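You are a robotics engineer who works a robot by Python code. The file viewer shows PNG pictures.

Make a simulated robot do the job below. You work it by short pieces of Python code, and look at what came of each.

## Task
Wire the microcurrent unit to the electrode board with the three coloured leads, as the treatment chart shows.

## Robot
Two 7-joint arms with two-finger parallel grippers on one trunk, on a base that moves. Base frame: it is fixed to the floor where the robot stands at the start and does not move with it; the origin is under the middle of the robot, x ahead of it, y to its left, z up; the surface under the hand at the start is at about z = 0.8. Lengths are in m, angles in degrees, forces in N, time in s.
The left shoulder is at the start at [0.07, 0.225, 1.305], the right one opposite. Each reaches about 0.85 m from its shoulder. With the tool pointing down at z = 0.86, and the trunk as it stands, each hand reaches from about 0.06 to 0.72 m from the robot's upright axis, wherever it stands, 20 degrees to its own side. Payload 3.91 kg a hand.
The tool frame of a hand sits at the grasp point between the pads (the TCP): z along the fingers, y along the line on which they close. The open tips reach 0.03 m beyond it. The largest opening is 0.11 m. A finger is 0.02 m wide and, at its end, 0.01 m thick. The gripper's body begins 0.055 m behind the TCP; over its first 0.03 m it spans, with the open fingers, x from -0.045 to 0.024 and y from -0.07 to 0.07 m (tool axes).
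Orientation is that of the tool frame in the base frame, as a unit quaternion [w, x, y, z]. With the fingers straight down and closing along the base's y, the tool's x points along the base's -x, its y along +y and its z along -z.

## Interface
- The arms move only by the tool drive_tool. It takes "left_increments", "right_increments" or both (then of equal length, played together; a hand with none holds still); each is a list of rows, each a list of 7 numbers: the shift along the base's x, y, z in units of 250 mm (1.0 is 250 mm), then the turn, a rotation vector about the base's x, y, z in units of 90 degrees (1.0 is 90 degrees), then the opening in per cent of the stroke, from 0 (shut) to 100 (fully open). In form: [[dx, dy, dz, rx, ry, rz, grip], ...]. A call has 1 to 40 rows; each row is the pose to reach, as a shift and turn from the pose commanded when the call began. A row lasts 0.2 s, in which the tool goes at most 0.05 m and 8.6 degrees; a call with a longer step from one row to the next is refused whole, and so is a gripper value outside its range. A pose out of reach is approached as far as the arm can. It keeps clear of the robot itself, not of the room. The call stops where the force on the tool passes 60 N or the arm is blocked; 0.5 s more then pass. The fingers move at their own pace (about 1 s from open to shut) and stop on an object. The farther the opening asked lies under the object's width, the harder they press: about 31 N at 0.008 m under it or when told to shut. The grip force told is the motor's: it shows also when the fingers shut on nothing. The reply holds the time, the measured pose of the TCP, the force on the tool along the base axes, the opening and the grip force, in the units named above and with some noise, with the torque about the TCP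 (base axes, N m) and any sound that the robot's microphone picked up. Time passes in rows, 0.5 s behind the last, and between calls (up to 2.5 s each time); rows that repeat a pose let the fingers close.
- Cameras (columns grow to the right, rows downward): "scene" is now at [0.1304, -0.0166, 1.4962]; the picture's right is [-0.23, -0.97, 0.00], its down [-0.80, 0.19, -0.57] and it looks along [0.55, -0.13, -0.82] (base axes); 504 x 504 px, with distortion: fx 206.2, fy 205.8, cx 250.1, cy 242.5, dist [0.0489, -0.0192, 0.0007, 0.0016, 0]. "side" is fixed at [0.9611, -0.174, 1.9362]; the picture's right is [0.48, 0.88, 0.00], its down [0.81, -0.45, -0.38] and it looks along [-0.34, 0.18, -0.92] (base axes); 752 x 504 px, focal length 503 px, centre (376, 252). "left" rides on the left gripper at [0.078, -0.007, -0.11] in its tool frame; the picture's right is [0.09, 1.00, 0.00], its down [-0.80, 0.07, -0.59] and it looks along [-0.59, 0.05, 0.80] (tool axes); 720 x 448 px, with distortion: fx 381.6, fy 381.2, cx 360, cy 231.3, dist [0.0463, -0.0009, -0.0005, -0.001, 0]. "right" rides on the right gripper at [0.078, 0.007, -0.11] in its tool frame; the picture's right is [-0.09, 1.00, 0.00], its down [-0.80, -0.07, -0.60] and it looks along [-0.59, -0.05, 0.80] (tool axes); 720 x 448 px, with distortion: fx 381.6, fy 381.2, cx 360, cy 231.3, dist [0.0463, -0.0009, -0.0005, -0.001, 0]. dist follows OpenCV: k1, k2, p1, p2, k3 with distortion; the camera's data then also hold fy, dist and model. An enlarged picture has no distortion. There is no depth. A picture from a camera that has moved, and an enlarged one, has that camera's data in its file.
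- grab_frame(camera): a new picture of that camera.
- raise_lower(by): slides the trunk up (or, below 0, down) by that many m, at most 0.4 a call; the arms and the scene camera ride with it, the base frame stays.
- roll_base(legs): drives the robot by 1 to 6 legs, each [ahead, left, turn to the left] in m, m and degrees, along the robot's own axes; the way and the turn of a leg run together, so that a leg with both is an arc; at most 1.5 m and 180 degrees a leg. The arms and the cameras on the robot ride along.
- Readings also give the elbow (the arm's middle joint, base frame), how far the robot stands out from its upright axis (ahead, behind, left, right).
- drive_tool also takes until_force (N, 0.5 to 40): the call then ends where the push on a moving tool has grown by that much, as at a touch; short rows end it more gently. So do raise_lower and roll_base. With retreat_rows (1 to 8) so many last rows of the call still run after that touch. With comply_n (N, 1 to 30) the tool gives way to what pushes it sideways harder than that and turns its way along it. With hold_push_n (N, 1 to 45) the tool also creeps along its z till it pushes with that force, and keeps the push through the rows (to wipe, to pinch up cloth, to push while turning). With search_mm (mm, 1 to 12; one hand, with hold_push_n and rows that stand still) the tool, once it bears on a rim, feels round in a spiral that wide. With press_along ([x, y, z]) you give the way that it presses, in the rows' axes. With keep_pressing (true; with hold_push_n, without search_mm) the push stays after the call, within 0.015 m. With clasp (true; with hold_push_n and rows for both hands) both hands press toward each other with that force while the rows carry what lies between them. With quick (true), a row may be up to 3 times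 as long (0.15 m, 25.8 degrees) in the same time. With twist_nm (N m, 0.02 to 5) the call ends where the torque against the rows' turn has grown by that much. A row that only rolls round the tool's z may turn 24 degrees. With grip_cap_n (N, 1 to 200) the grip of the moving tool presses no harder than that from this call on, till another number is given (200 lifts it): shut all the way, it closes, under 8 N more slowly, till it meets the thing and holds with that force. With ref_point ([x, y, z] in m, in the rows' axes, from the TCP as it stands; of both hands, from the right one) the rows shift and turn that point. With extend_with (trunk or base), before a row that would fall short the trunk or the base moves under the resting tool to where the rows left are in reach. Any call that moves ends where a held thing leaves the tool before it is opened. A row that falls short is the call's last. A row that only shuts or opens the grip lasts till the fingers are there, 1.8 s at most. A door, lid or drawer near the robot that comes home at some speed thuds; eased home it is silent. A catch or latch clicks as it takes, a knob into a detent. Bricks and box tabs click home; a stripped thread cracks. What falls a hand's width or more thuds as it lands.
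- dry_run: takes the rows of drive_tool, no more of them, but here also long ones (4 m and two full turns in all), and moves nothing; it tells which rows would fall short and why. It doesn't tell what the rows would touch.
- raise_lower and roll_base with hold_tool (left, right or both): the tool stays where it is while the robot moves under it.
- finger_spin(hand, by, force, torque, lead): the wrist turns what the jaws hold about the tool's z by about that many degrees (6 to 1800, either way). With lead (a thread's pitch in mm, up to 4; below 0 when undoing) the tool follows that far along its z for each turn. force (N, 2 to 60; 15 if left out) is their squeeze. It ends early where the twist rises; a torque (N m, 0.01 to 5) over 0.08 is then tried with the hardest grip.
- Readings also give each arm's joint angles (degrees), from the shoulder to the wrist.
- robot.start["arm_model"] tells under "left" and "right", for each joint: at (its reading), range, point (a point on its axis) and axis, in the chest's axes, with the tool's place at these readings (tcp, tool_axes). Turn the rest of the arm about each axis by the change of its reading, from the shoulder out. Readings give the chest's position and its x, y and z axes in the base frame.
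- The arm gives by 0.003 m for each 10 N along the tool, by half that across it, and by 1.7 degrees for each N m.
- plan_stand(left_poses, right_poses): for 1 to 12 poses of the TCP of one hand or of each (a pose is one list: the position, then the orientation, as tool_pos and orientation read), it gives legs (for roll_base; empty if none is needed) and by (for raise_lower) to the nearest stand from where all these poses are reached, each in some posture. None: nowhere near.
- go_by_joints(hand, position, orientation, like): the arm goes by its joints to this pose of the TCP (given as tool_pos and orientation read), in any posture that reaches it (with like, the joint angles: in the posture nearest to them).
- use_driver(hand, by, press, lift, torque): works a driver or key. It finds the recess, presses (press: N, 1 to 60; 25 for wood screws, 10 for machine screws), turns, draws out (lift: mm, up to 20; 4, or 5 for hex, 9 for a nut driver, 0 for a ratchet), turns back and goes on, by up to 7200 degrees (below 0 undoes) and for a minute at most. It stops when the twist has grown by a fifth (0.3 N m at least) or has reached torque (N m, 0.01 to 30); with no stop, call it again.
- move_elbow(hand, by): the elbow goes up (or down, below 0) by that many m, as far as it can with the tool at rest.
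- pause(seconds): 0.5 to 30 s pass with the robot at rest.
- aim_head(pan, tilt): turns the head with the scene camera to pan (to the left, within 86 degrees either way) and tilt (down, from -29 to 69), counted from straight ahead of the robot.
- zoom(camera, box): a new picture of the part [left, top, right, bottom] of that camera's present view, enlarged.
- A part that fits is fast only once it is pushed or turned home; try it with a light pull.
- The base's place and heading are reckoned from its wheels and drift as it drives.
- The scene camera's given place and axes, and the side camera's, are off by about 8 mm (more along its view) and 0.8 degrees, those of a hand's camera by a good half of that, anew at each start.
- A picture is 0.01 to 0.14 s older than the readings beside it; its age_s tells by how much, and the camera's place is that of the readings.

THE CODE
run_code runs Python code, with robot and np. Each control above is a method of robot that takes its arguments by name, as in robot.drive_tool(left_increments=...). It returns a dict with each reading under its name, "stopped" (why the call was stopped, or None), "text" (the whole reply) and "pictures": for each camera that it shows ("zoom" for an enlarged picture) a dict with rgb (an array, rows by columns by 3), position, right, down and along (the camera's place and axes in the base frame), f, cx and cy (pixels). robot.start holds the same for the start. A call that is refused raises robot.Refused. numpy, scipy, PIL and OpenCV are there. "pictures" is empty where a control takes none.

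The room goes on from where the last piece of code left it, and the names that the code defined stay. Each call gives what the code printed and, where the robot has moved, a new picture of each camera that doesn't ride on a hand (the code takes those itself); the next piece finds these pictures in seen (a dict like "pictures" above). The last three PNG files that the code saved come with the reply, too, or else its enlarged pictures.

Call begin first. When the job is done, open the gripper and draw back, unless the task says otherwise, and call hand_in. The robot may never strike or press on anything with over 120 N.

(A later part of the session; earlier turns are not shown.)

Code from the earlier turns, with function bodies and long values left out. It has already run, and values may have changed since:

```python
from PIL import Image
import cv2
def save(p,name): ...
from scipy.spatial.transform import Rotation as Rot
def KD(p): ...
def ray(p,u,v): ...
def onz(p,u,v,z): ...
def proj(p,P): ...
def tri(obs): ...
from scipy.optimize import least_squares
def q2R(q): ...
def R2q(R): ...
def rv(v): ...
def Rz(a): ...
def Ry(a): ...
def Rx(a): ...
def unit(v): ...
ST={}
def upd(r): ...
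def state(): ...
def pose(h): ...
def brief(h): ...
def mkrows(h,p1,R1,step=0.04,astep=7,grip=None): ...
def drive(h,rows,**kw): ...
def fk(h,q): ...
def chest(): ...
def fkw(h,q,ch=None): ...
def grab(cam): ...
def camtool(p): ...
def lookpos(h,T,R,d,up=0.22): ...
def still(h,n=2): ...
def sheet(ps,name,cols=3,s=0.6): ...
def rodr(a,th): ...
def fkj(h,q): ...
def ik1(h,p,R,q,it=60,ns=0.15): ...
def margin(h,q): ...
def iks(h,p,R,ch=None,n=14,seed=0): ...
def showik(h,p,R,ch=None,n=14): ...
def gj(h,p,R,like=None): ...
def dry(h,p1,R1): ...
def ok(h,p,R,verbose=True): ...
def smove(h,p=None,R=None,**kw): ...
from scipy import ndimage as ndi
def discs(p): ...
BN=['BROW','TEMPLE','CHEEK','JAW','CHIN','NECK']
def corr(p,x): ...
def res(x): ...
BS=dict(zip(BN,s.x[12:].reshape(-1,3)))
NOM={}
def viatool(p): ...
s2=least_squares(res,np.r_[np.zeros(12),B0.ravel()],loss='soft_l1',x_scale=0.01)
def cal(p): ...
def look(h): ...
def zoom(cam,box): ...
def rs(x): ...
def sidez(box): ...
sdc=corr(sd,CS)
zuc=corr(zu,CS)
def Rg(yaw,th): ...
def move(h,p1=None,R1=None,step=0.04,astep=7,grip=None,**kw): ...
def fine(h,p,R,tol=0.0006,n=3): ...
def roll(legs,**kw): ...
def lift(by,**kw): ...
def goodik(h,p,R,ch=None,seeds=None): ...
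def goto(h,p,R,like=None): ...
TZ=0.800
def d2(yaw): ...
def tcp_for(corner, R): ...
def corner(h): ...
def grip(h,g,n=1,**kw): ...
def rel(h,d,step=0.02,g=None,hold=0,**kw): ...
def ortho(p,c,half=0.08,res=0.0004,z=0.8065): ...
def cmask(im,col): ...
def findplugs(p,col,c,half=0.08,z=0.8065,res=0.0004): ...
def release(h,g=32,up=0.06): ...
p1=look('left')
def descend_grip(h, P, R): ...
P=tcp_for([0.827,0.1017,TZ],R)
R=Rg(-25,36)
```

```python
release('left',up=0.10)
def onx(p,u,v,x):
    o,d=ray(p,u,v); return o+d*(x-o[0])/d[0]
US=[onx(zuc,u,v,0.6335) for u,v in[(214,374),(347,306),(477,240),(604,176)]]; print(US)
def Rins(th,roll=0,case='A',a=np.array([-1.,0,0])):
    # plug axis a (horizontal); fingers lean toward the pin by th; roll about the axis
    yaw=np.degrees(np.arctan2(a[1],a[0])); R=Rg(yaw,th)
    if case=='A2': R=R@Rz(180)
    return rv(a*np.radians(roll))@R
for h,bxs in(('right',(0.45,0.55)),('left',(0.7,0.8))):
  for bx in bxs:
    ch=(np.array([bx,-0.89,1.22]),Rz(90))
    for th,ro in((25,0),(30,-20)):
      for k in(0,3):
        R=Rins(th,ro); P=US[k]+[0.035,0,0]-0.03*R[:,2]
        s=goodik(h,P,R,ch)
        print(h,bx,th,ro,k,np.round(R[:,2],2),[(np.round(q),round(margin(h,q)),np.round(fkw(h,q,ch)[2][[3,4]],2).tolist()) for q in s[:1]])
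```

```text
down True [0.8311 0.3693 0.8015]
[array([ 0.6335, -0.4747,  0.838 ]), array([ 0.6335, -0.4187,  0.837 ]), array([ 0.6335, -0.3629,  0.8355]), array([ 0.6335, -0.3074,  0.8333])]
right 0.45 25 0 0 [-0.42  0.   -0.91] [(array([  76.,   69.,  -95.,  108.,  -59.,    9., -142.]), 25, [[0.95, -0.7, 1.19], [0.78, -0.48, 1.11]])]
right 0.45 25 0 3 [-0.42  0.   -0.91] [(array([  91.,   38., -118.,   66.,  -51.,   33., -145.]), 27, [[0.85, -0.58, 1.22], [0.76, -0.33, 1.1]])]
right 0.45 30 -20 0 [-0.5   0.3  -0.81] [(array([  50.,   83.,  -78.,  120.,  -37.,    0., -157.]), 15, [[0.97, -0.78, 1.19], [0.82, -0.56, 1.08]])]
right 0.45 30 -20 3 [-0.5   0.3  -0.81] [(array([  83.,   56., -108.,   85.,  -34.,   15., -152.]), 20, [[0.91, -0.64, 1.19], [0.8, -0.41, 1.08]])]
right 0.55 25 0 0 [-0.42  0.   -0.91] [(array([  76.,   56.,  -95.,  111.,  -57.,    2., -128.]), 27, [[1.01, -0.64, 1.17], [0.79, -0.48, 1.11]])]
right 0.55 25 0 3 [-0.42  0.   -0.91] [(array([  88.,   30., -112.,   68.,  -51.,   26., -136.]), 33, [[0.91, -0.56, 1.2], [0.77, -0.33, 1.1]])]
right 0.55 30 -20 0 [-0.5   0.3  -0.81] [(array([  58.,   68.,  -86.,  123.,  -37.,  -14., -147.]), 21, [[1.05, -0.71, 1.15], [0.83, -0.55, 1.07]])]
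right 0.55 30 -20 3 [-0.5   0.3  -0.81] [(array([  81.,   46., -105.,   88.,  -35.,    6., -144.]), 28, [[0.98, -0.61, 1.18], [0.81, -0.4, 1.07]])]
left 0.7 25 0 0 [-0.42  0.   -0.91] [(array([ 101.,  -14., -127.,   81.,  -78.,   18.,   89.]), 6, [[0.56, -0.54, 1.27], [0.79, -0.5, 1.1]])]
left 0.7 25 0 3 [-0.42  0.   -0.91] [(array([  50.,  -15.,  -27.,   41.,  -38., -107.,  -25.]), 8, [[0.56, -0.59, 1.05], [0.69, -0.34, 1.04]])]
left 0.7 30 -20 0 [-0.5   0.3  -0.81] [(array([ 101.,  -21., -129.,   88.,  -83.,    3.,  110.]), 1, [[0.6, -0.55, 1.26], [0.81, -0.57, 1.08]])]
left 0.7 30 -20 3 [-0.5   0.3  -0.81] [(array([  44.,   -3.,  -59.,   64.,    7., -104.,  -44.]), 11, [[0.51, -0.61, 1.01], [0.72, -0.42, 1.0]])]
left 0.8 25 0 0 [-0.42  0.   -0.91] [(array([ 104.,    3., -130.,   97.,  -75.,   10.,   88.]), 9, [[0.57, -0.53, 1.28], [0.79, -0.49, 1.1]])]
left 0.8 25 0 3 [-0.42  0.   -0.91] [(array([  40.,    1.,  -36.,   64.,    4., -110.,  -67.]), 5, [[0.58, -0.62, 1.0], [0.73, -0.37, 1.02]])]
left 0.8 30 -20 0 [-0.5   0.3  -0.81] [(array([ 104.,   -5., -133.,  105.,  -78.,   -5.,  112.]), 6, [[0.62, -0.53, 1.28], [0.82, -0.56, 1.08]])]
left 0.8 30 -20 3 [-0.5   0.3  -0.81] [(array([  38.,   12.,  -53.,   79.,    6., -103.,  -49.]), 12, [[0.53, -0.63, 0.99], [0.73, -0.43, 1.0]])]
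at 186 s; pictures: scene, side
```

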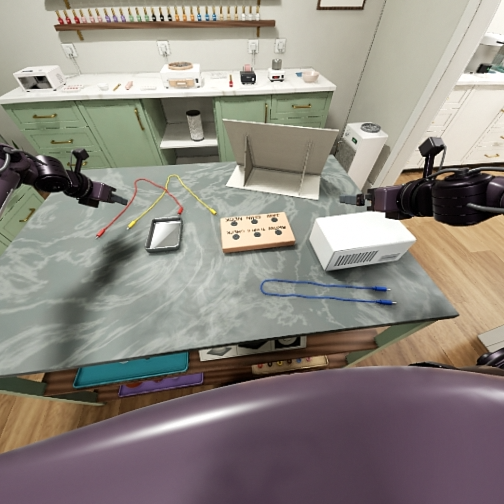

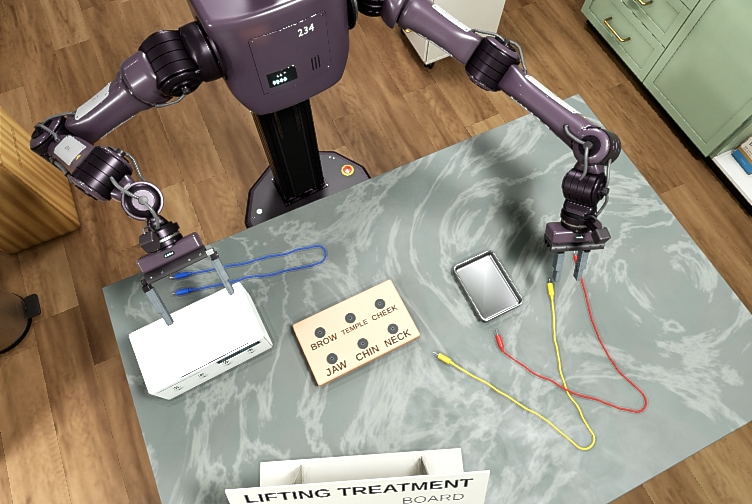

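```python
smove('left',[0.62,0.33,1.0],Rg(0,45))
lift(0.24)
roll([[-0.04,0,0],[0,-0.38,0]])
brief('left');brief('right')
def camR(h,cpos,T,roll=0,up=0.2,uphint=(0,0,1)):
    # tool pose so that the hand camera at cpos sees T in the upper middle of its picture
    c,C=NOM[h]; v=unit(np.array(T)-cpos); r=unit(np.cross(v,uphint)); d=np.cross(v,r)
    Cw=np.stack([r,d,v],1)@Rz(roll)@Rx(-np.degrees(np.arctan(up)))
    R=Cw@C.T; return np.array(cpos)-R@c,R
T=[1.01,-0.23,0.94]
best=[]
for cp in([0.74,-0.75,1.55],[0.76,-0.72,1.5],[0.78,-0.68,1.5],[0.72,-0.8,1.5],[0.8,-0.6,1.5]):
  for uh in((1,0,0),(0.9,-0.4,0.3),(1,0,1)):
    p,R=camR('right',np.array(cp),T,uphint=uh); s=goodik('right',p,R)
    n=np.array([0.868,-0.40,0.29]); v=np.array(cp)-T
    print(cp,uh,round(np.degrees(np.arcsin(n@unit(v)))),np.round(R[:,2],2),[(np.round(q),round(margin('right',q))) for q in s[:1]])
```

```text
None [0.07, 0.0493, 1.4142]
None [0.0277, -0.3275, -0.2] [0.581, 0.265, 0.569, 0.573]
left pos [0.5809, -0.043, 1.2402] q [0.0, 0.924, -0.002, 0.383] F [0.6, 0.1, 0.3] w 0.0354 gf 0.0 j [43.2, 62.4, -29.2, 118.4, -76.1, -38.9, -59.8] stop None
right pos [0.5059, -0.7049, 1.291] q [0.004, 0.887, 0.0, 0.462] F [-0.4, 0.9, -0.5] w 0.11 gf 0.1 j [-22.1, 64.0, 45.0, 132.1, -67.4, -26.2, -77.3] stop None
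[0.74, -0.75, 1.55] (1, 0, 0) 10 [ 0.69  0.47 -0.55] [(array([111.,  47., -89.,  51., -58.,  26., -61.]), 26)]
[0.74, -0.75, 1.55] (0.9, -0.4, 0.3) 10 [ 0.69  0.43 -0.58] [(array([112.,  46., -91.,  51., -60.,  24., -55.]), 24)]
[0.74, -0.75, 1.55] (1, 0, 1) 10 [ 0.64  0.63 -0.43] [(array([109.,  46., -93.,  44., -51.,  43., -89.]), 33)]
[0.76, -0.72, 1.5] (1, 0, 0) 10 [ 0.69  0.48 -0.54] [(array([102.,  45., -83.,  53., -54.,  20., -60.]), 30)]
[0.76, -0.72, 1.5] (0.9, -0.4, 0.3) 10 [ 0.69  0.44 -0.57] [(array([103.,  44., -84.,  53., -55.,  18., -54.]), 29)]
[0.76, -0.72, 1.5] (1, 0, 1) 10 [ 0.64  0.64 -0.42] [(array([100.,  45., -88.,  46., -46.,  38., -88.]), 38)]
[0.78, -0.68, 1.5] (1, 0, 0) 11 [ 0.68  0.46 -0.57] [(array([102.,  39., -84.,  49., -54.,  18., -61.]), 30)]
[0.78, -0.68, 1.5] (0.9, -0.4, 0.3) 11 [ 0.68  0.42 -0.6 ] [(array([104.,  37., -85.,  48., -56.,  16., -53.]), 28)]
[0.78, -0.68, 1.5] (1, 0, 1) 11 [ 0.63  0.62 -0.46] [(array([101.,  39., -88.,  42., -46.,  35., -87.]), 38)]
[0.72, -0.8, 1.5] (1, 0, 0) 9 [ 0.71  0.5  -0.49] [(array([102.,  56., -83.,  57., -54.,  27., -61.]), 30)]
[0.72, -0.8, 1.5] (0.9, -0.4, 0.3) 9 [ 0.71  0.48 -0.51] [(array([103.,  56., -84.,  57., -55.,  25., -57.]), 29)]
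[0.72, -0.8, 1.5] (1, 0, 1) 9 [ 0.65  0.67 -0.35] [(array([101.,  54., -89.,  47., -45.,  47., -91.]), 39)]
[0.8, -0.6, 1.5] (1, 0, 0) 10 [ 0.68  0.41 -0.61] [(array([102.,  29., -84.,  44., -55.,  11., -60.]), 29)]
[0.8, -0.6, 1.5] (0.9, -0.4, 0.3) 10 [ 0.67  0.35 -0.66] [(array([104.,  26., -86.,  42., -58.,   9., -51.]), 26)]
[0.8, -0.6, 1.5] (1, 0, 1) 10 [ 0.64  0.56 -0.53] [(array([101.,  31., -87.,  42., -48.,  25., -84.]), 36)]
at 195 s; pictures: scene, side
```

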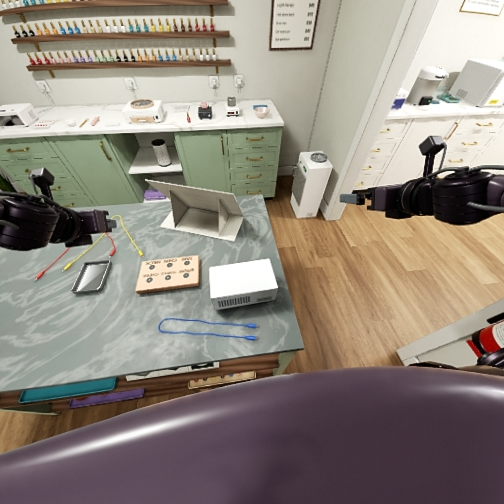

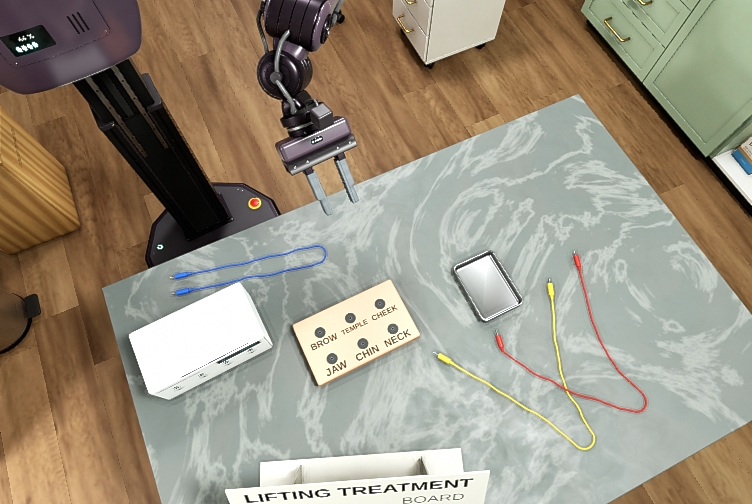

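```python
n=np.array([0.868,-0.40,0.29]); cand=[]
for x in(0.79,0.81,0.83):
  for y in(-0.72,-0.8):
    for z in(1.45,1.55):
        p,R=camR('right',np.array([x,y,z]),T,uphint=(1,0,0.3)); s=goodik('right',p,R,seeds=[[102,45,-83,50,-54,20,-60]])
        if s and margin('right',s[0])>12: cand.append((np.degrees(np.arcsin(n@unit(np.array([x,y,z])-T))),p,R,s[0]))
cand.sort(key=lambda c:-c[0]); ang,p,R,q=cand[0]; print(ang,p,q)
goto('right',p,R,q)
pc=look('right'); save(pc,'a.png')
uv=proj(pc,[[0.887,-0.395,1.08],[1.06,-0.018,1.07],[0.97,-0.44,0.8],[1.14,-0.06,0.8]]); print(uv)
c=uv.mean(0); zc=zoom('right',[c[0]-110,c[1]-68,c[0]+110,c[1]+68]); save(zc,'b.png')
```

```text
14.900479643260168 [ 0.8395 -0.6303  1.3496] [  99.5617   25.4881 -116.3157   19.1199  -20.1957   56.1016  -48.5345]
like [ 100.   25. -116.   19.  -20.   56.  -49.]
right pos [0.8437, -0.6316, 1.3501] q [-0.342, 0.866, 0.006, 0.364] F [0.6, 0.3, -0.1] w 0.11 gf 0.1 j [101.0, 27.4, -117.3, 23.0, -18.9, 54.8, -47.0] stop None
[[362.6423 204.9863]
 [241.2299 107.5318]
 [491.9773 194.1661]
 [354.3033 118.9699]]
at 201 s; pictures: scene, side, a.png, b.png
```

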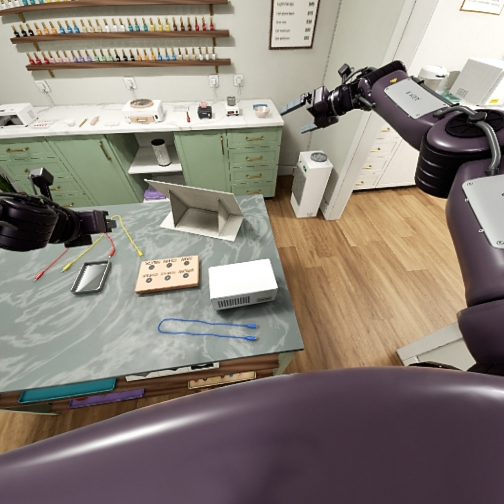

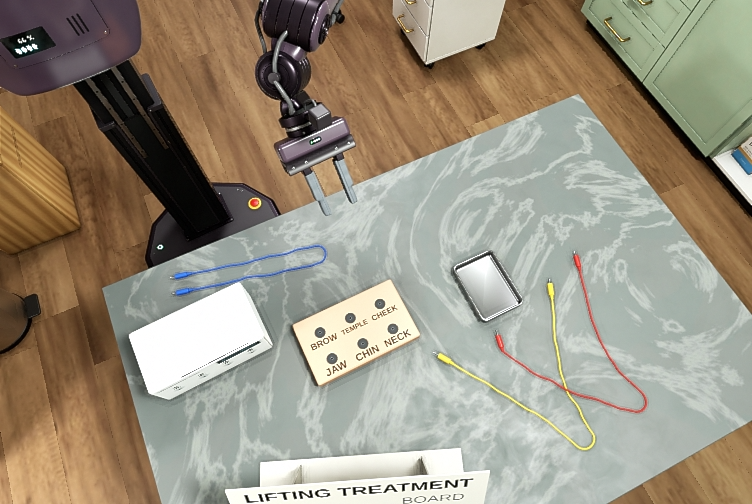

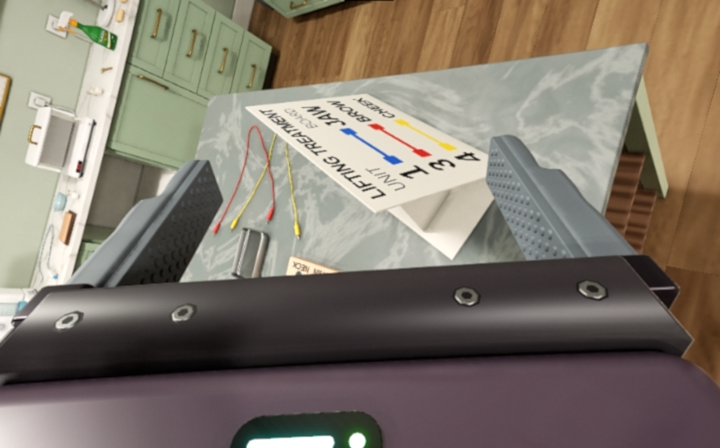

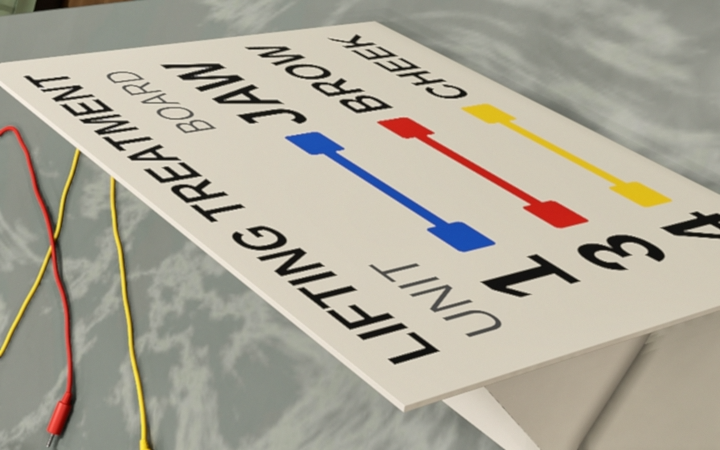

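```python
zc2=zoom('right',[235,60,515,235]); im=np.asarray(zc2['rgb']).astype(np.uint8)
H=im.shape[0]; W=im.shape[1]; sx=W/280
src=np.float32([[(376-235)*sx,(213-60)*sx],[(246-235)*sx,(106-60)*sx],[(370-235)*sx,(94-60)*sx],[(520-235)*sx,(170-60)*sx]])
M=cv2.getPerspectiveTransform(src,np.float32([[20,20],[680,20],[680,480],[20,480]]))
Image.fromarray(cv2.warpPerspective(im,M,(700,500))).save('a.png')
goto('right',[0.55,-0.62,1.25],Rg(0,45))
lift(-0.14)
def RA(pinyaw,th): return Rg(pinyaw,th)@Rz(180)   # camera on the cable side
R=RA(-106,40); P=tcp_for([0.371,-0.388,0.8],R)
showik('left',P,R,n=10)
R=Rg(0,50); showik('left',BS['JAW']+[0,0,0.02]-0.03*R[:,2],R,n=6)
brief('left'); brief('right')
```

```text
like [ 77.  78. -69. 126. -65. -29. -51.]
right pos [0.5489, -0.6205, 1.2498] q [0.0, 0.924, -0.002, 0.382] F [-0.5, -0.9, -0.1] w 0.11 gf 0.1 j [80.3, 78.2, -71.4, 126.0, -65.3, -28.2, -50.2] stop None
None [0.0312, -0.3255, 1.2781]
   [ 45.  31. -80.  95. -52.  -5.  30.] m 32 elbow [0.29 0.03 1.09]
   [ 48.  34. -73.  75. -11. -41. -97.] m 57 elbow [0.3  0.05 1.11]
   [ 18. -20.  12.  75.  14. -39. 151.] m 3 elbow [ 0.21 -0.2   1.02]
left pos [0.5803, -0.0441, 1.1015] q [0.0, 0.923, -0.002, 0.384] F [0.3, 0.2, -0.6] w 0.0354 gf 0.0 j [42.8, 62.4, -28.8, 118.5, -76.0, -39.0, -60.0] stop None
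right pos [0.5494, -0.6207, 1.1113] q [0.0, 0.924, -0.003, 0.383] F [-0.2, -1.0, -0.1] w 0.11 gf 0.0 j [73.9, 77.8, -65.3, 125.8, -65.6, -29.1, -51.2] stop None
at 207 s; pictures: scene, side, a.png
```

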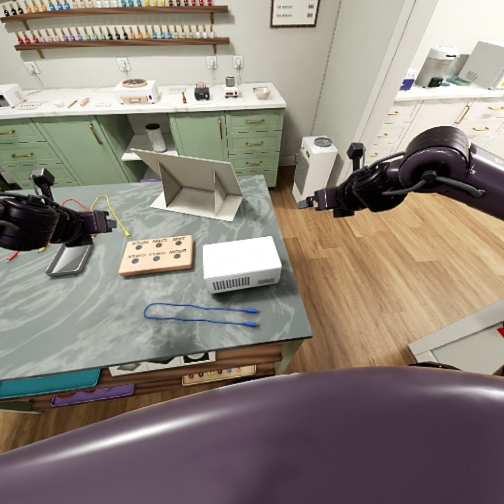

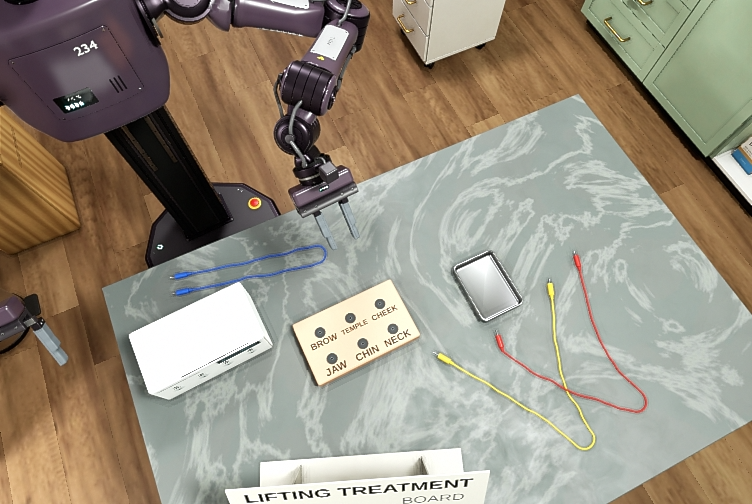

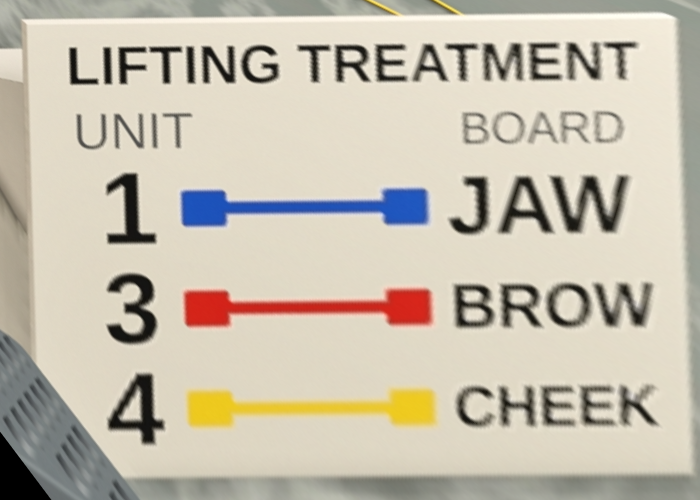

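```python
BS0={k:v for k,v in zip(BN,s2.x[12:].reshape(-1,3))}; BA0=np.array([BS0[n] for n in BN])
def regboard(views,guess=None):
    c=BA0.mean(0); G=BA0 if guess is None else guess; obs=[]
    for p in views:
        cand={}
        for u,v,a,b in discs(p):
            X=onz(p,u,v,0.8317); dia=max(a,b)/p['f']*((X-p['position'])@p['along'])
            d=np.linalg.norm(G-X,axis=1); k=d.argmin()
            if d[k]<0.018 and dia>0.02 and (k not in cand or d[k]<cand[k][0]): cand[k]=(d[k],u,v)
        obs+=[(p,k,u,v) for k,(d,u,v) in cand.items()]
    def tf(x): return (BA0-c)@Rz(x[3]).T+c+x[:3]
    s=least_squares(lambda x:np.concatenate([proj(p,tf(x)[k])[0]-[u,v] for p,k,u,v in obs]+[[x[2]/0.002]]),np.zeros(4),loss='soft_l1',x_scale=[.01,.01,.01,1])
    print('board',len(obs),s.x,'rms',np.std(s.fun)); return tf(s.x)
vs=[]
for yaw,th,d in((0,50,0.3),(0,50,0.22)):
    R=Rg(yaw,th); p=lookpos('left',[0.70,-0.12,0.832],R,d,up=0.2); smove('left',p,R); vs.append(look('left')); BA=regboard(vs[-1:])
BA=regboard(vs); print(BA)
smove('left',[0.52,-0.15,1.05],Rg(0,35))
R=RA(-106,-10); p=lookpos('left',[0.39,-0.385,0.806],R,0.28,up=0.2); print(p)
smove('left',[0.45,-0.28,1.05],RA(-150,-15))
smove('left',p,R); brief('left')
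p1=look('left'); save(p1,'a.png'); print(findplugs(p1,'blue',[0.39,-0.385]))
```

```text
board 4 [ 0.0014 -0.002  -0.0007 -0.1418] rms 0.15619083562504185
board 4 [ 0.0014 -0.0003  0.0011 -0.0384] rms 0.22106202288820717
board 8 [ 0.001  -0.0007  0.0012 -0.0724] rms 1.2024551087694078
[[ 0.6652 -0.1572  0.8327]
 [ 0.6687 -0.0811  0.833 ]
 [ 0.6724 -0.0052  0.8332]
 [ 0.731  -0.1603  0.8327]
 [ 0.7345 -0.0843  0.8329]
 [ 0.7379 -0.0084  0.8333]]
[ 0.39   -0.3696  0.9537]
left pos [0.3904, -0.3704, 0.9521] q [-0.049, 0.797, 0.598, 0.072] F [-0.1, -0.7, -0.2] w 0.0354 gf 0.1 j [105.0, -6.7, -114.9, 99.8, -71.4, 9.4, 88.1] stop None
[{'c': array([ 0.3729, -0.3851,  0.8065]), 'front': array([ 0.3684, -0.4009,  0.8065]), 'yaw': -105.85694524623344, 'L': 0.03395633915102795, 'W': 0.012160217206261745}, {'c': array([ 0.4139, -0.3966,  0.8065]), 'front': array([ 0.4097, -0.4125,  0.8065]), 'yaw': -105.05777199930748, 'L': 0.03378153695684902, 'W': 0.01212326673661492}]
at 217 s; pictures: scene, side, a.png
```

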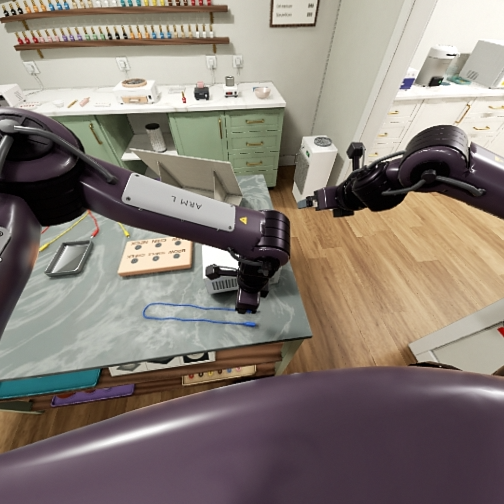

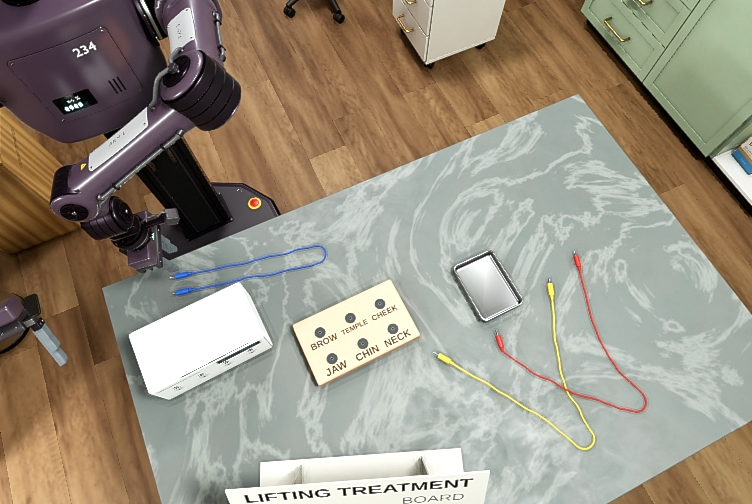

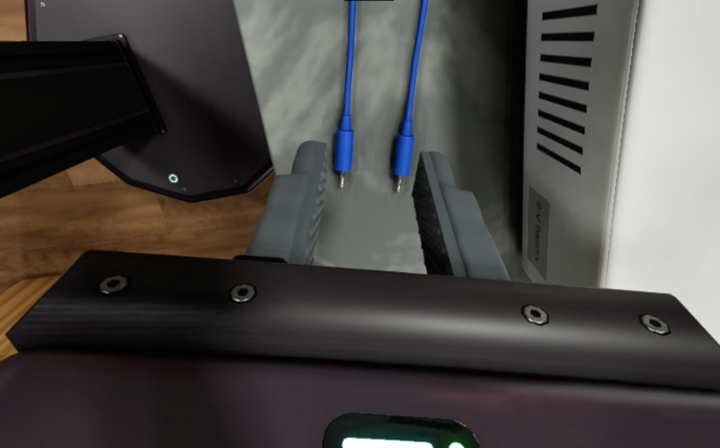

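```python
print('unit back',onz(p1,525,60,0.8),onz(p1,521,270,0.8))
pl=findplugs(p1,'blue',[0.37,-0.385])[0]
yaw=pl['yaw']; SH=pl['front']-0.002*d2(yaw)
R=RA(yaw,40); Cn=SH-0.020*d2(yaw); P=tcp_for([Cn[0],Cn[1],TZ],R); print(P)
smove('left',P+[0,0,0.13],R,astep=6); brief('left')
smove('left',P+[0,0,0.04],R,step=0.005,until_force=5); brief('left')
p2=look('left'); save(p2,'a.png')
robot.aim_head(pan=0,tilt=55)
save(zoom('scene',[150,200,330,380]),'b.png')
```

```text
unit back [ 0.5013 -0.3529  0.8   ] [ 0.4988 -0.5188  0.8   ]
[ 0.3775 -0.3686  0.8294]
left pos [0.3775, -0.3676, 0.9599] q [0.205, 0.749, 0.568, -0.272] F [-0.1, 0.0, 0.0] w 0.0354 gf 0.1 j [92.5, 35.1, -113.9, 116.6, -33.1, 9.8, 64.6] stop None
left pos [0.3757, -0.3677, 0.8676] q [0.206, 0.748, 0.568, -0.275] F [-0.2, -0.7, 0.4] w 0.0354 gf 0.1 j [82.3, 30.6, -119.8, 106.6, -25.6, 7.2, 55.4] stop None
at 226 s; pictures: scene, side, a.png, b.png
```

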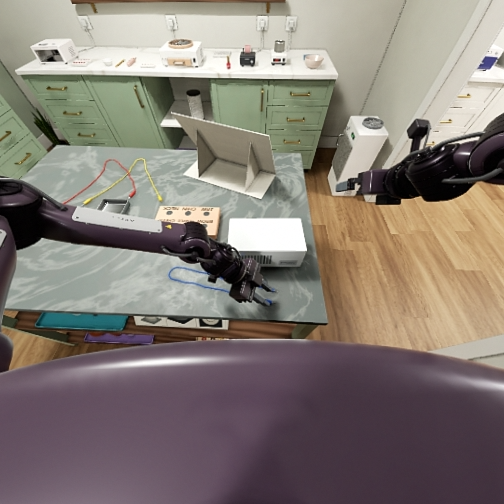

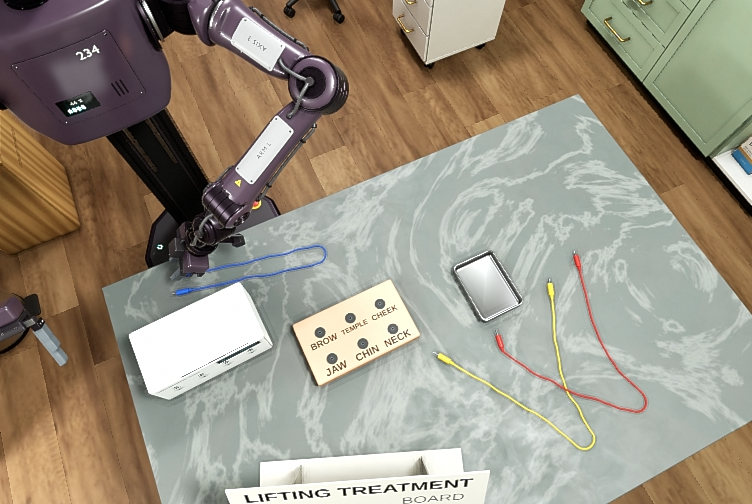

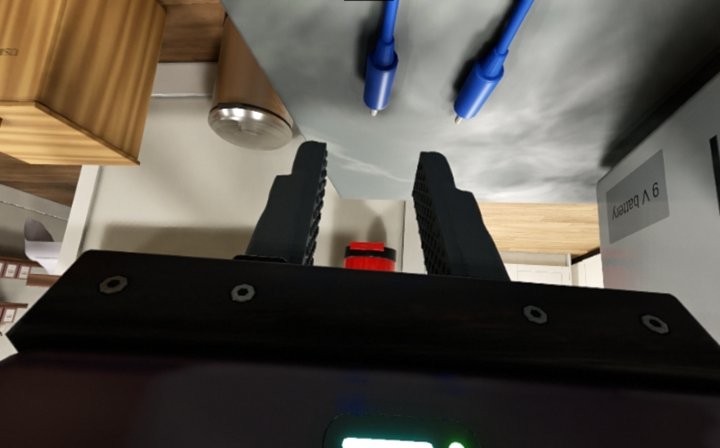

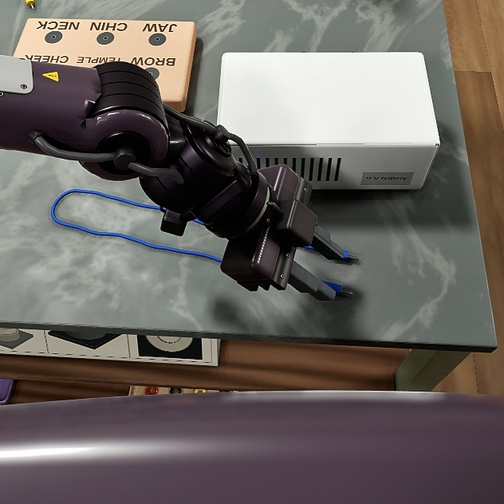

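```python
print(proj(p2,[SH+0.014*d2(yaw),SH,SH-0.028*d2(yaw)]))
descend_grip('left',P,R)
save(look('left'),'a.png')
rel('left',[0,0,0.14],step=0.015); brief('left')
save(look('left'),'b.png')
```

```text
[[375.1599 116.6523]
 [378.384  101.1706]
 [386.6091  61.6174]]
touch True [ 0.3758 -0.3812  0.799 ]
grip 0.0099 31.6
left pos [0.3786, -0.3683, 0.9701] q [0.205, 0.751, 0.564, -0.274] F [-0.1, 0.1, -0.3] w 0.0099 gf 31.0 j [92.5, 35.6, -112.0, 116.9, -34.7, 10.5, 64.7] stop None
at 237 s; pictures: scene, side, a.png, b.png
```

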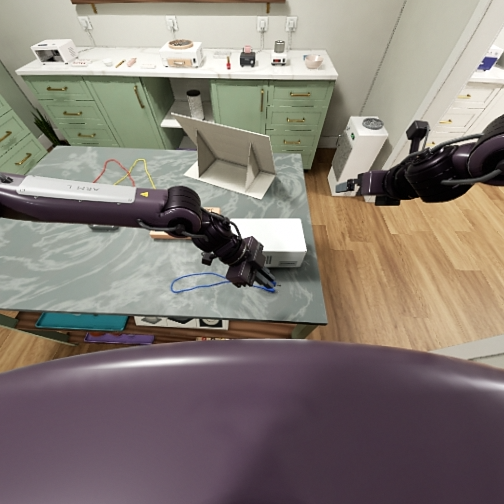

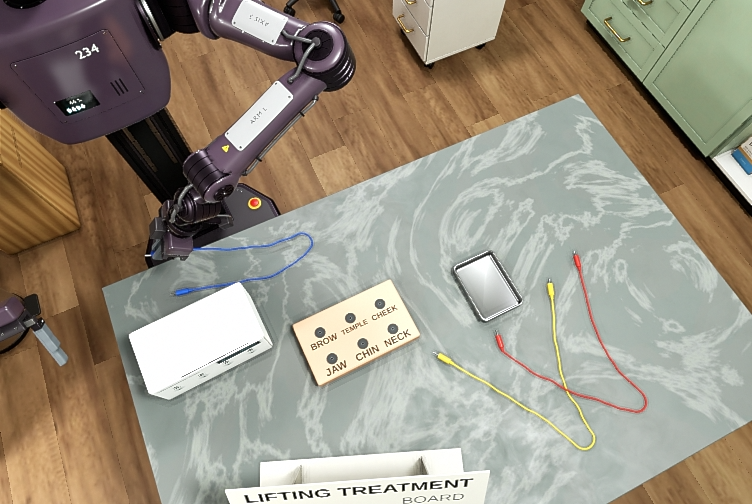

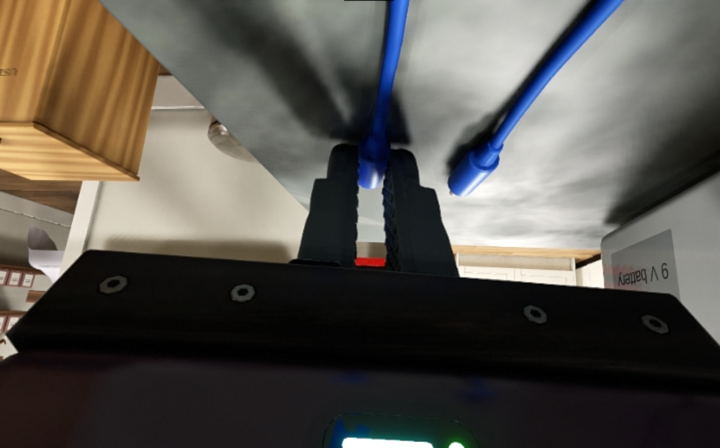

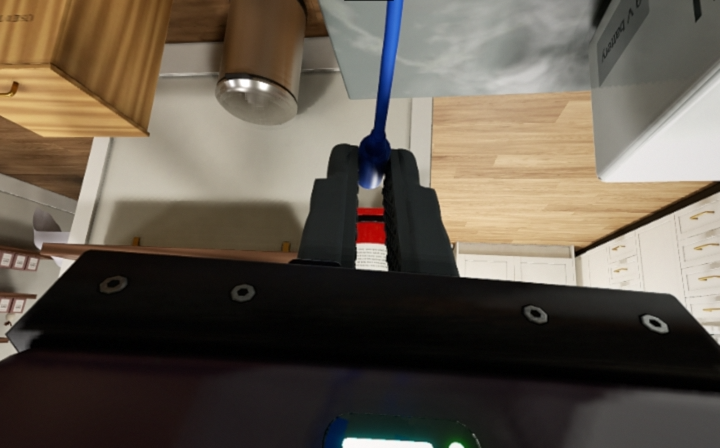

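```python
AT=np.array([-np.cos(np.radians(40)),0,np.sin(np.radians(40))]); TIP=np.array([-0.0197,0,0.0474])
def tipw(h): p,R=pose(h); return p+R@TIP
Ra=pose('left')[1]; Rb=Rg(0,50)
Rm=rv(0.5*Rot.from_matrix(Rb@Ra.T).as_rotvec())@Ra
smove('left',[0.46,-0.22,1.02],Rm,step=0.025,astep=6)
J=BA[3]
smove('left',J+[-0.06,0,0.12]-Rb@TIP,Rb,step=0.025,astep=6)
smove('left',J+[0,0,0.03]-Rb@TIP,Rb,step=0.015); brief('left')
for cp in([0.60,-0.45,1.05],[0.56,-0.48,1.05],[0.62,-0.48,1.08]):
    for uh in((0,0,1),(0,0,-1)):
        p,R=camR('right',np.array(cp),J+[0,0,0.02],uphint=uh); s=goodik('right',p,R)
        print(cp,uh,p,np.round(R[:,2],2),[(np.round(q),round(margin('right',q))) for q in s[:1]])
save(look('left'),'a.png')
```

```text
left pos [0.7077, -0.1644, 0.9062] q [-0.001, 0.907, -0.001, 0.422] F [-0.8, -0.3, 0.6] w 0.0099 gf 31.0 j [90.1, 30.7, -125.0, 82.7, -21.6, -34.7, -46.1] stop None
[0.6, -0.45, 1.05] (0, 0, 1) [ 0.6412 -0.359   0.9592] [ 0.41  0.91 -0.12] [(array([  60.,   39.,  -94.,   76.,   11.,   29., -118.]), 53)]
[0.6, -0.45, 1.05] (0, 0, -1) [ 0.6518 -0.3355  1.0009] [ 0.22  0.5  -0.84] [(array([ 84.,  24., -88.,  71., -56.,   6.,  67.]), 28)]
[0.56, -0.48, 1.05] (0, 0, 1) [ 0.6095 -0.3876  0.965 ] [ 0.47  0.88 -0.06] [(array([  54.,   47.,  -91.,   86.,   15.,   26., -121.]), 51)]
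[0.56, -0.48, 1.05] (0, 0, -1) [ 0.6205 -0.3669  1.0081] [ 0.28  0.52 -0.81] [(array([ 81.,  36., -84.,  87., -55.,   0.,  71.]), 29)]
[0.62, -0.48, 1.08] (0, 0, 1) [ 0.6517 -0.3888  0.9856] [ 0.32  0.93 -0.15] [(array([  65.,   42.,  -93.,   74.,    4.,   37., -118.]), 54)]
[0.62, -0.48, 1.08] (0, 0, -1) [ 0.6606 -0.363   1.0264] [ 0.17  0.49 -0.86] [(array([ 91.,  24., -94.,  68., -59.,  16.,  62.]), 25)]
at 246 s; pictures: scene, side, a.png
```

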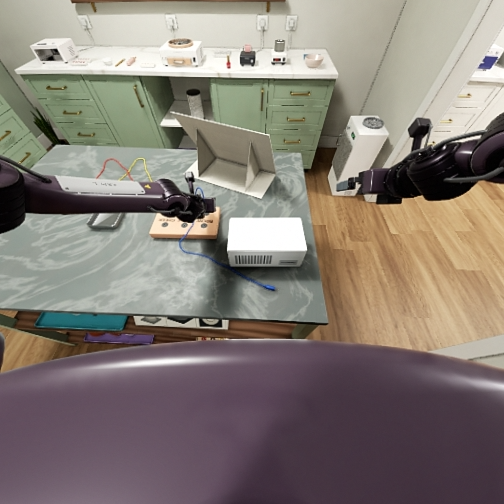

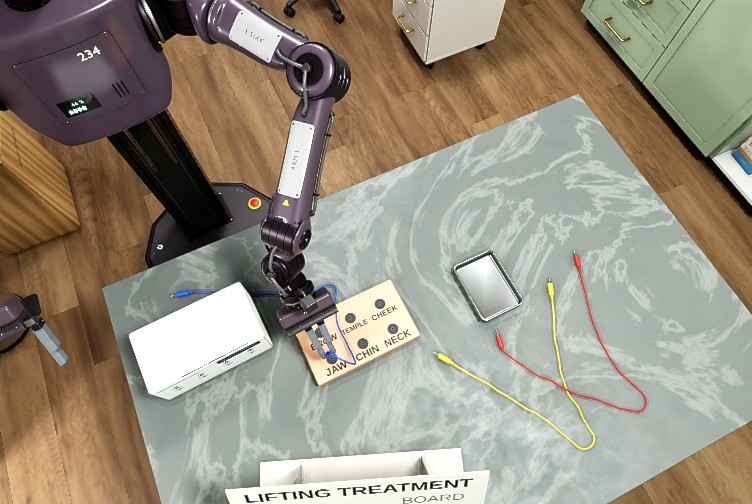

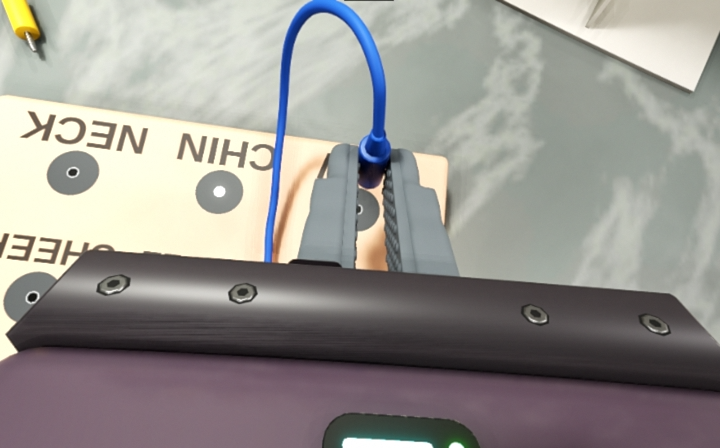

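```python
p,R=camR('right',np.array([0.64,-0.47,1.07]),J+[0,0,0.015],uphint=(0,0,1)); print(p)
smove('right',p+[0,-0.05,0.06],R); smove('right',p,R,step=0.02); brief('right')
P=J+[0,0,0.006]-Rb@TIP; smove('left',P,Rb,step=0.008); fine('left',P,Rb)
def zat(cam,X,w=120):
    state()
    if cam=='side': uv=proj(sdc,X)[0]; return sidez([uv[0]-w/2,uv[1]-w/3,uv[0]+w/2,uv[1]+w/3])
    p=cal(grab(cam)); uv=proj(p,X)[0]; return cal(zoom(cam,[uv[0]-w/2,uv[1]-w*0.31,uv[0]+w/2,uv[1]+w*0.31]))
def mark(p,pts,name,cols=((0,255,0),(255,0,255),(255,0,0),(0,255,255))):
    im=np.asarray(p['rgb']).astype(np.uint8).copy(); uv=proj(p,pts); print(name,np.round(uv,1).tolist())
    for (u,v),c in zip(uv,cols): cv2.circle(im,(int(round(u)),int(round(v))),2,c,-1)
    Image.fromarray(im).save(name)
za=zat('right',J+[0,0,0.015]); mark(za,[J,tipw('left')],'a.png')
zs=zat('side',J+[0,0,0.015],w=100); mark(zs,[J,tipw('left')],'b.png')
zl=zat('left',J,w=200); mark(zl,[J,tipw('left')],'c.png')
```

```text
[ 0.6669 -0.3785  0.9745]
right pos [0.6676, -0.3774, 0.9745] q [-0.363, 0.591, 0.484, 0.533] F [0.7, 0.4, -0.2] w 0.11 gf 0.0 j [60.6, 36.7, -83.0, 66.4, -9.6, 41.4, -127.7] stop None
a.png [[364.6, 301.6], [372.8, 284.7]]
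b.png [[381.2, 265.7], [373.7, 269.0]]
c.png [[360.5, 224.8], [381.6, 207.3]]
at 256 s; pictures: scene, side, a.png, b.png, c.png
```

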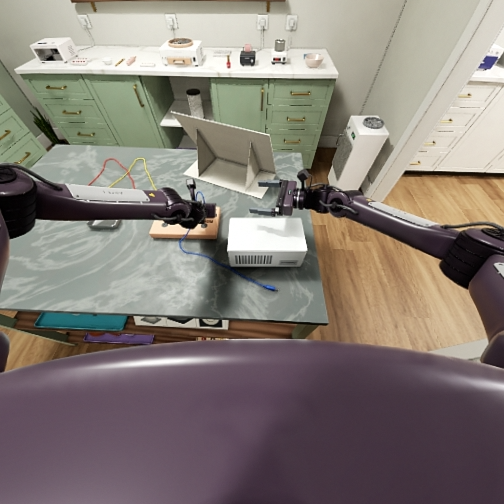

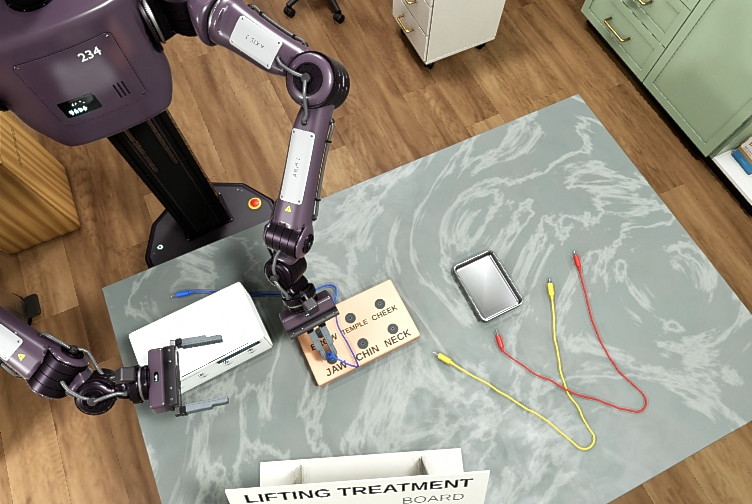

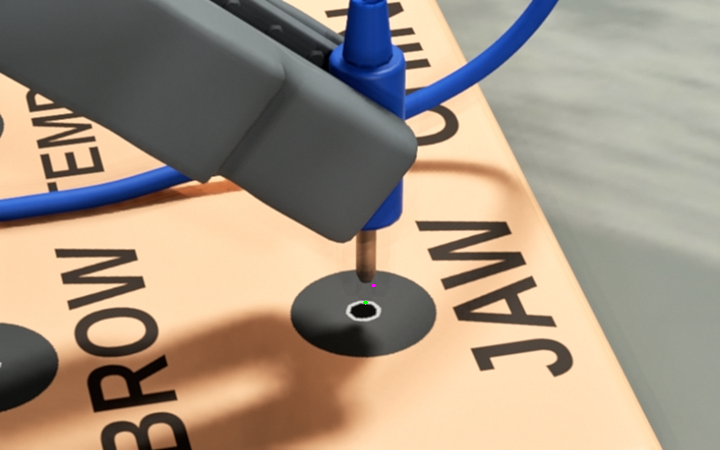

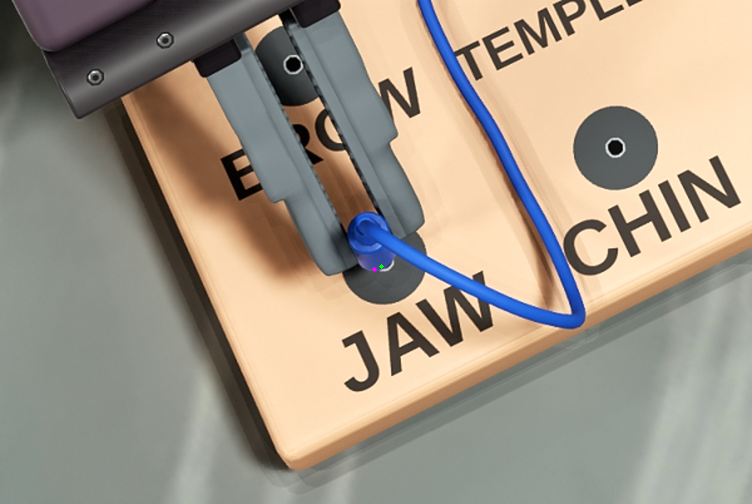

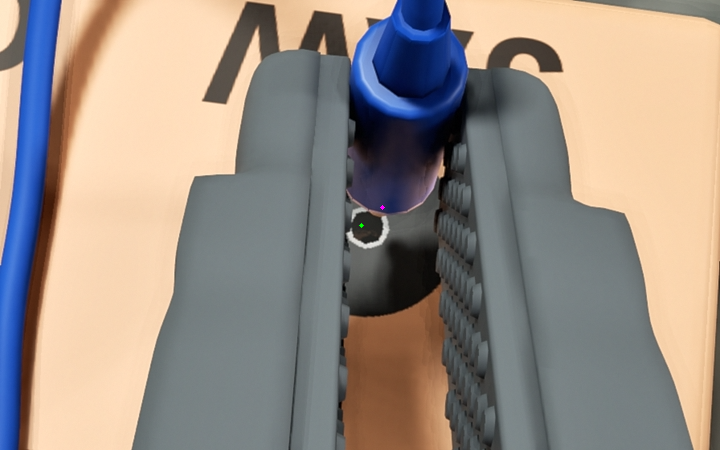

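```python
Xs,e=tri([(za,363.5,311),(zl,367,227.5)]); Xt,e2=tri([(za,366,280),(zl,379,208)]); print(Xs,e,Xt,e2,'d',Xs-Xt, 'model',J,tipw('left'))
Xb,e3=tri([(za,368,57),(zl,410,68)]); print(Xb,e3,unit(Xb-Xt))
brief('left')
d=Xs-Xt
rel('left',[d[0],d[1],d[2]+0.003],hold=2); print(tipw('left'))
za=zat('right',J+[0,0,0.015]); mark(za,[Xs,tipw('left')],'a.png')
zl=zat('left',J,w=200); mark(zl,[Xs,tipw('left')],'c.png'); print(tipw('left'))
```

```text
[ 0.7308 -0.1612  0.8316] [0.0003, 0.0003] [ 0.7311 -0.1623  0.8387] [0.0004, 0.0004] d [-0.0003  0.0011 -0.0071] model [ 0.731  -0.1603  0.8327] [ 0.7319 -0.1627  0.8379]
[ 0.7317 -0.1621  0.8804] [0.0001, 0.0001] [0.015  0.0041 0.9999]
left pos [0.7082, -0.1627, 0.8834] q [0.0, 0.906, -0.001, 0.423] F [0.6, -0.1, 0.8] w 0.0099 gf 30.7 j [87.4, 29.6, -126.1, 80.4, -18.3, -35.0, -47.2] stop None
[ 0.7305 -0.1607  0.8333]
a.png [[365.7, 310.5], [364.5, 300.5]]
c.png [[366.5, 232.6], [363.6, 228.9]]
[ 0.7306 -0.1607  0.8334]
at 258 s; pictures: scene, side, a.png, c.png
```

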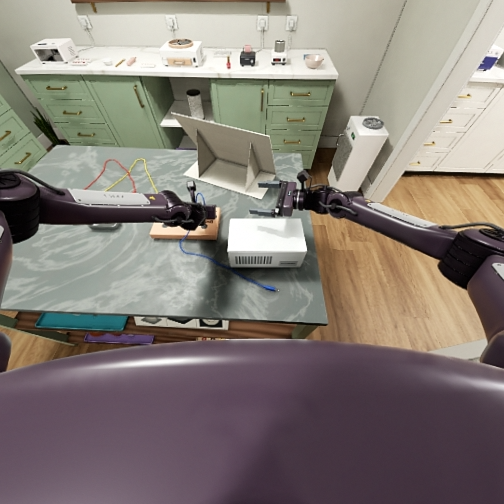

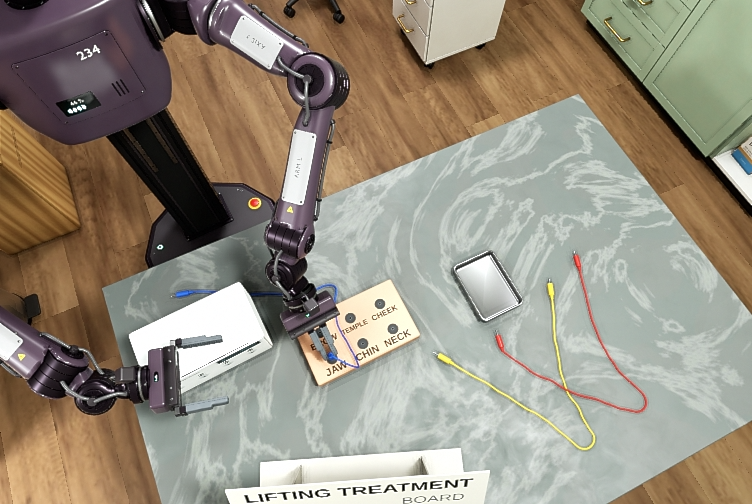

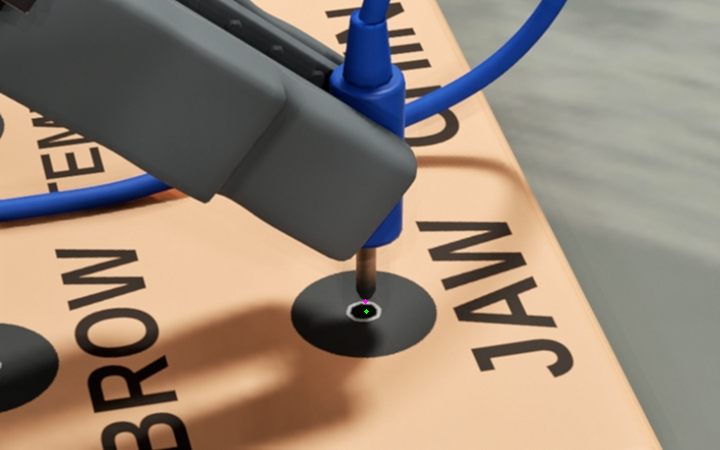

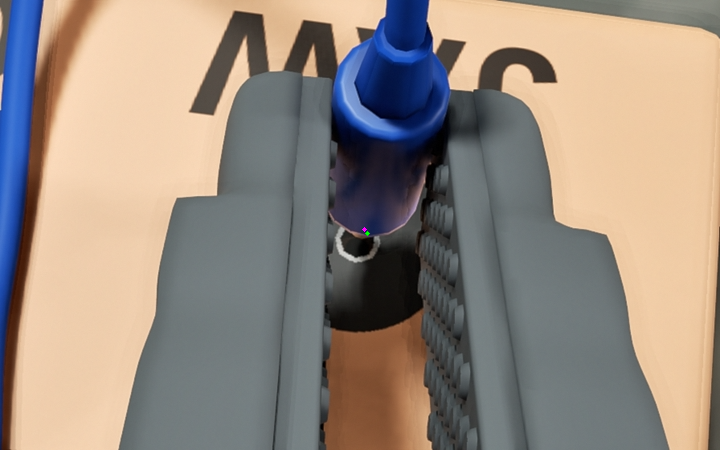

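```python
z0=pose('left')[0].copy()
r=rel('left',[0,0,-0.008],step=0.001,until_force=8,hold=2); print(r['stopped'],pose('left')[0]-z0,ST['left_wrist_force'],[l for l in r['text'].split('\n') if 'sound' in l or 'heard' in l])
za=zat('right',J+[0,0,0.015]); save(za,'a.png'); print(ST['left_mean force'])
```

```text
None [-0.001   0.0005 -0.0076] [1.8, 0.1, 1.8] []
[2.28, 0.56, 2.7]
at 261 s; pictures: scene, side, a.png
```

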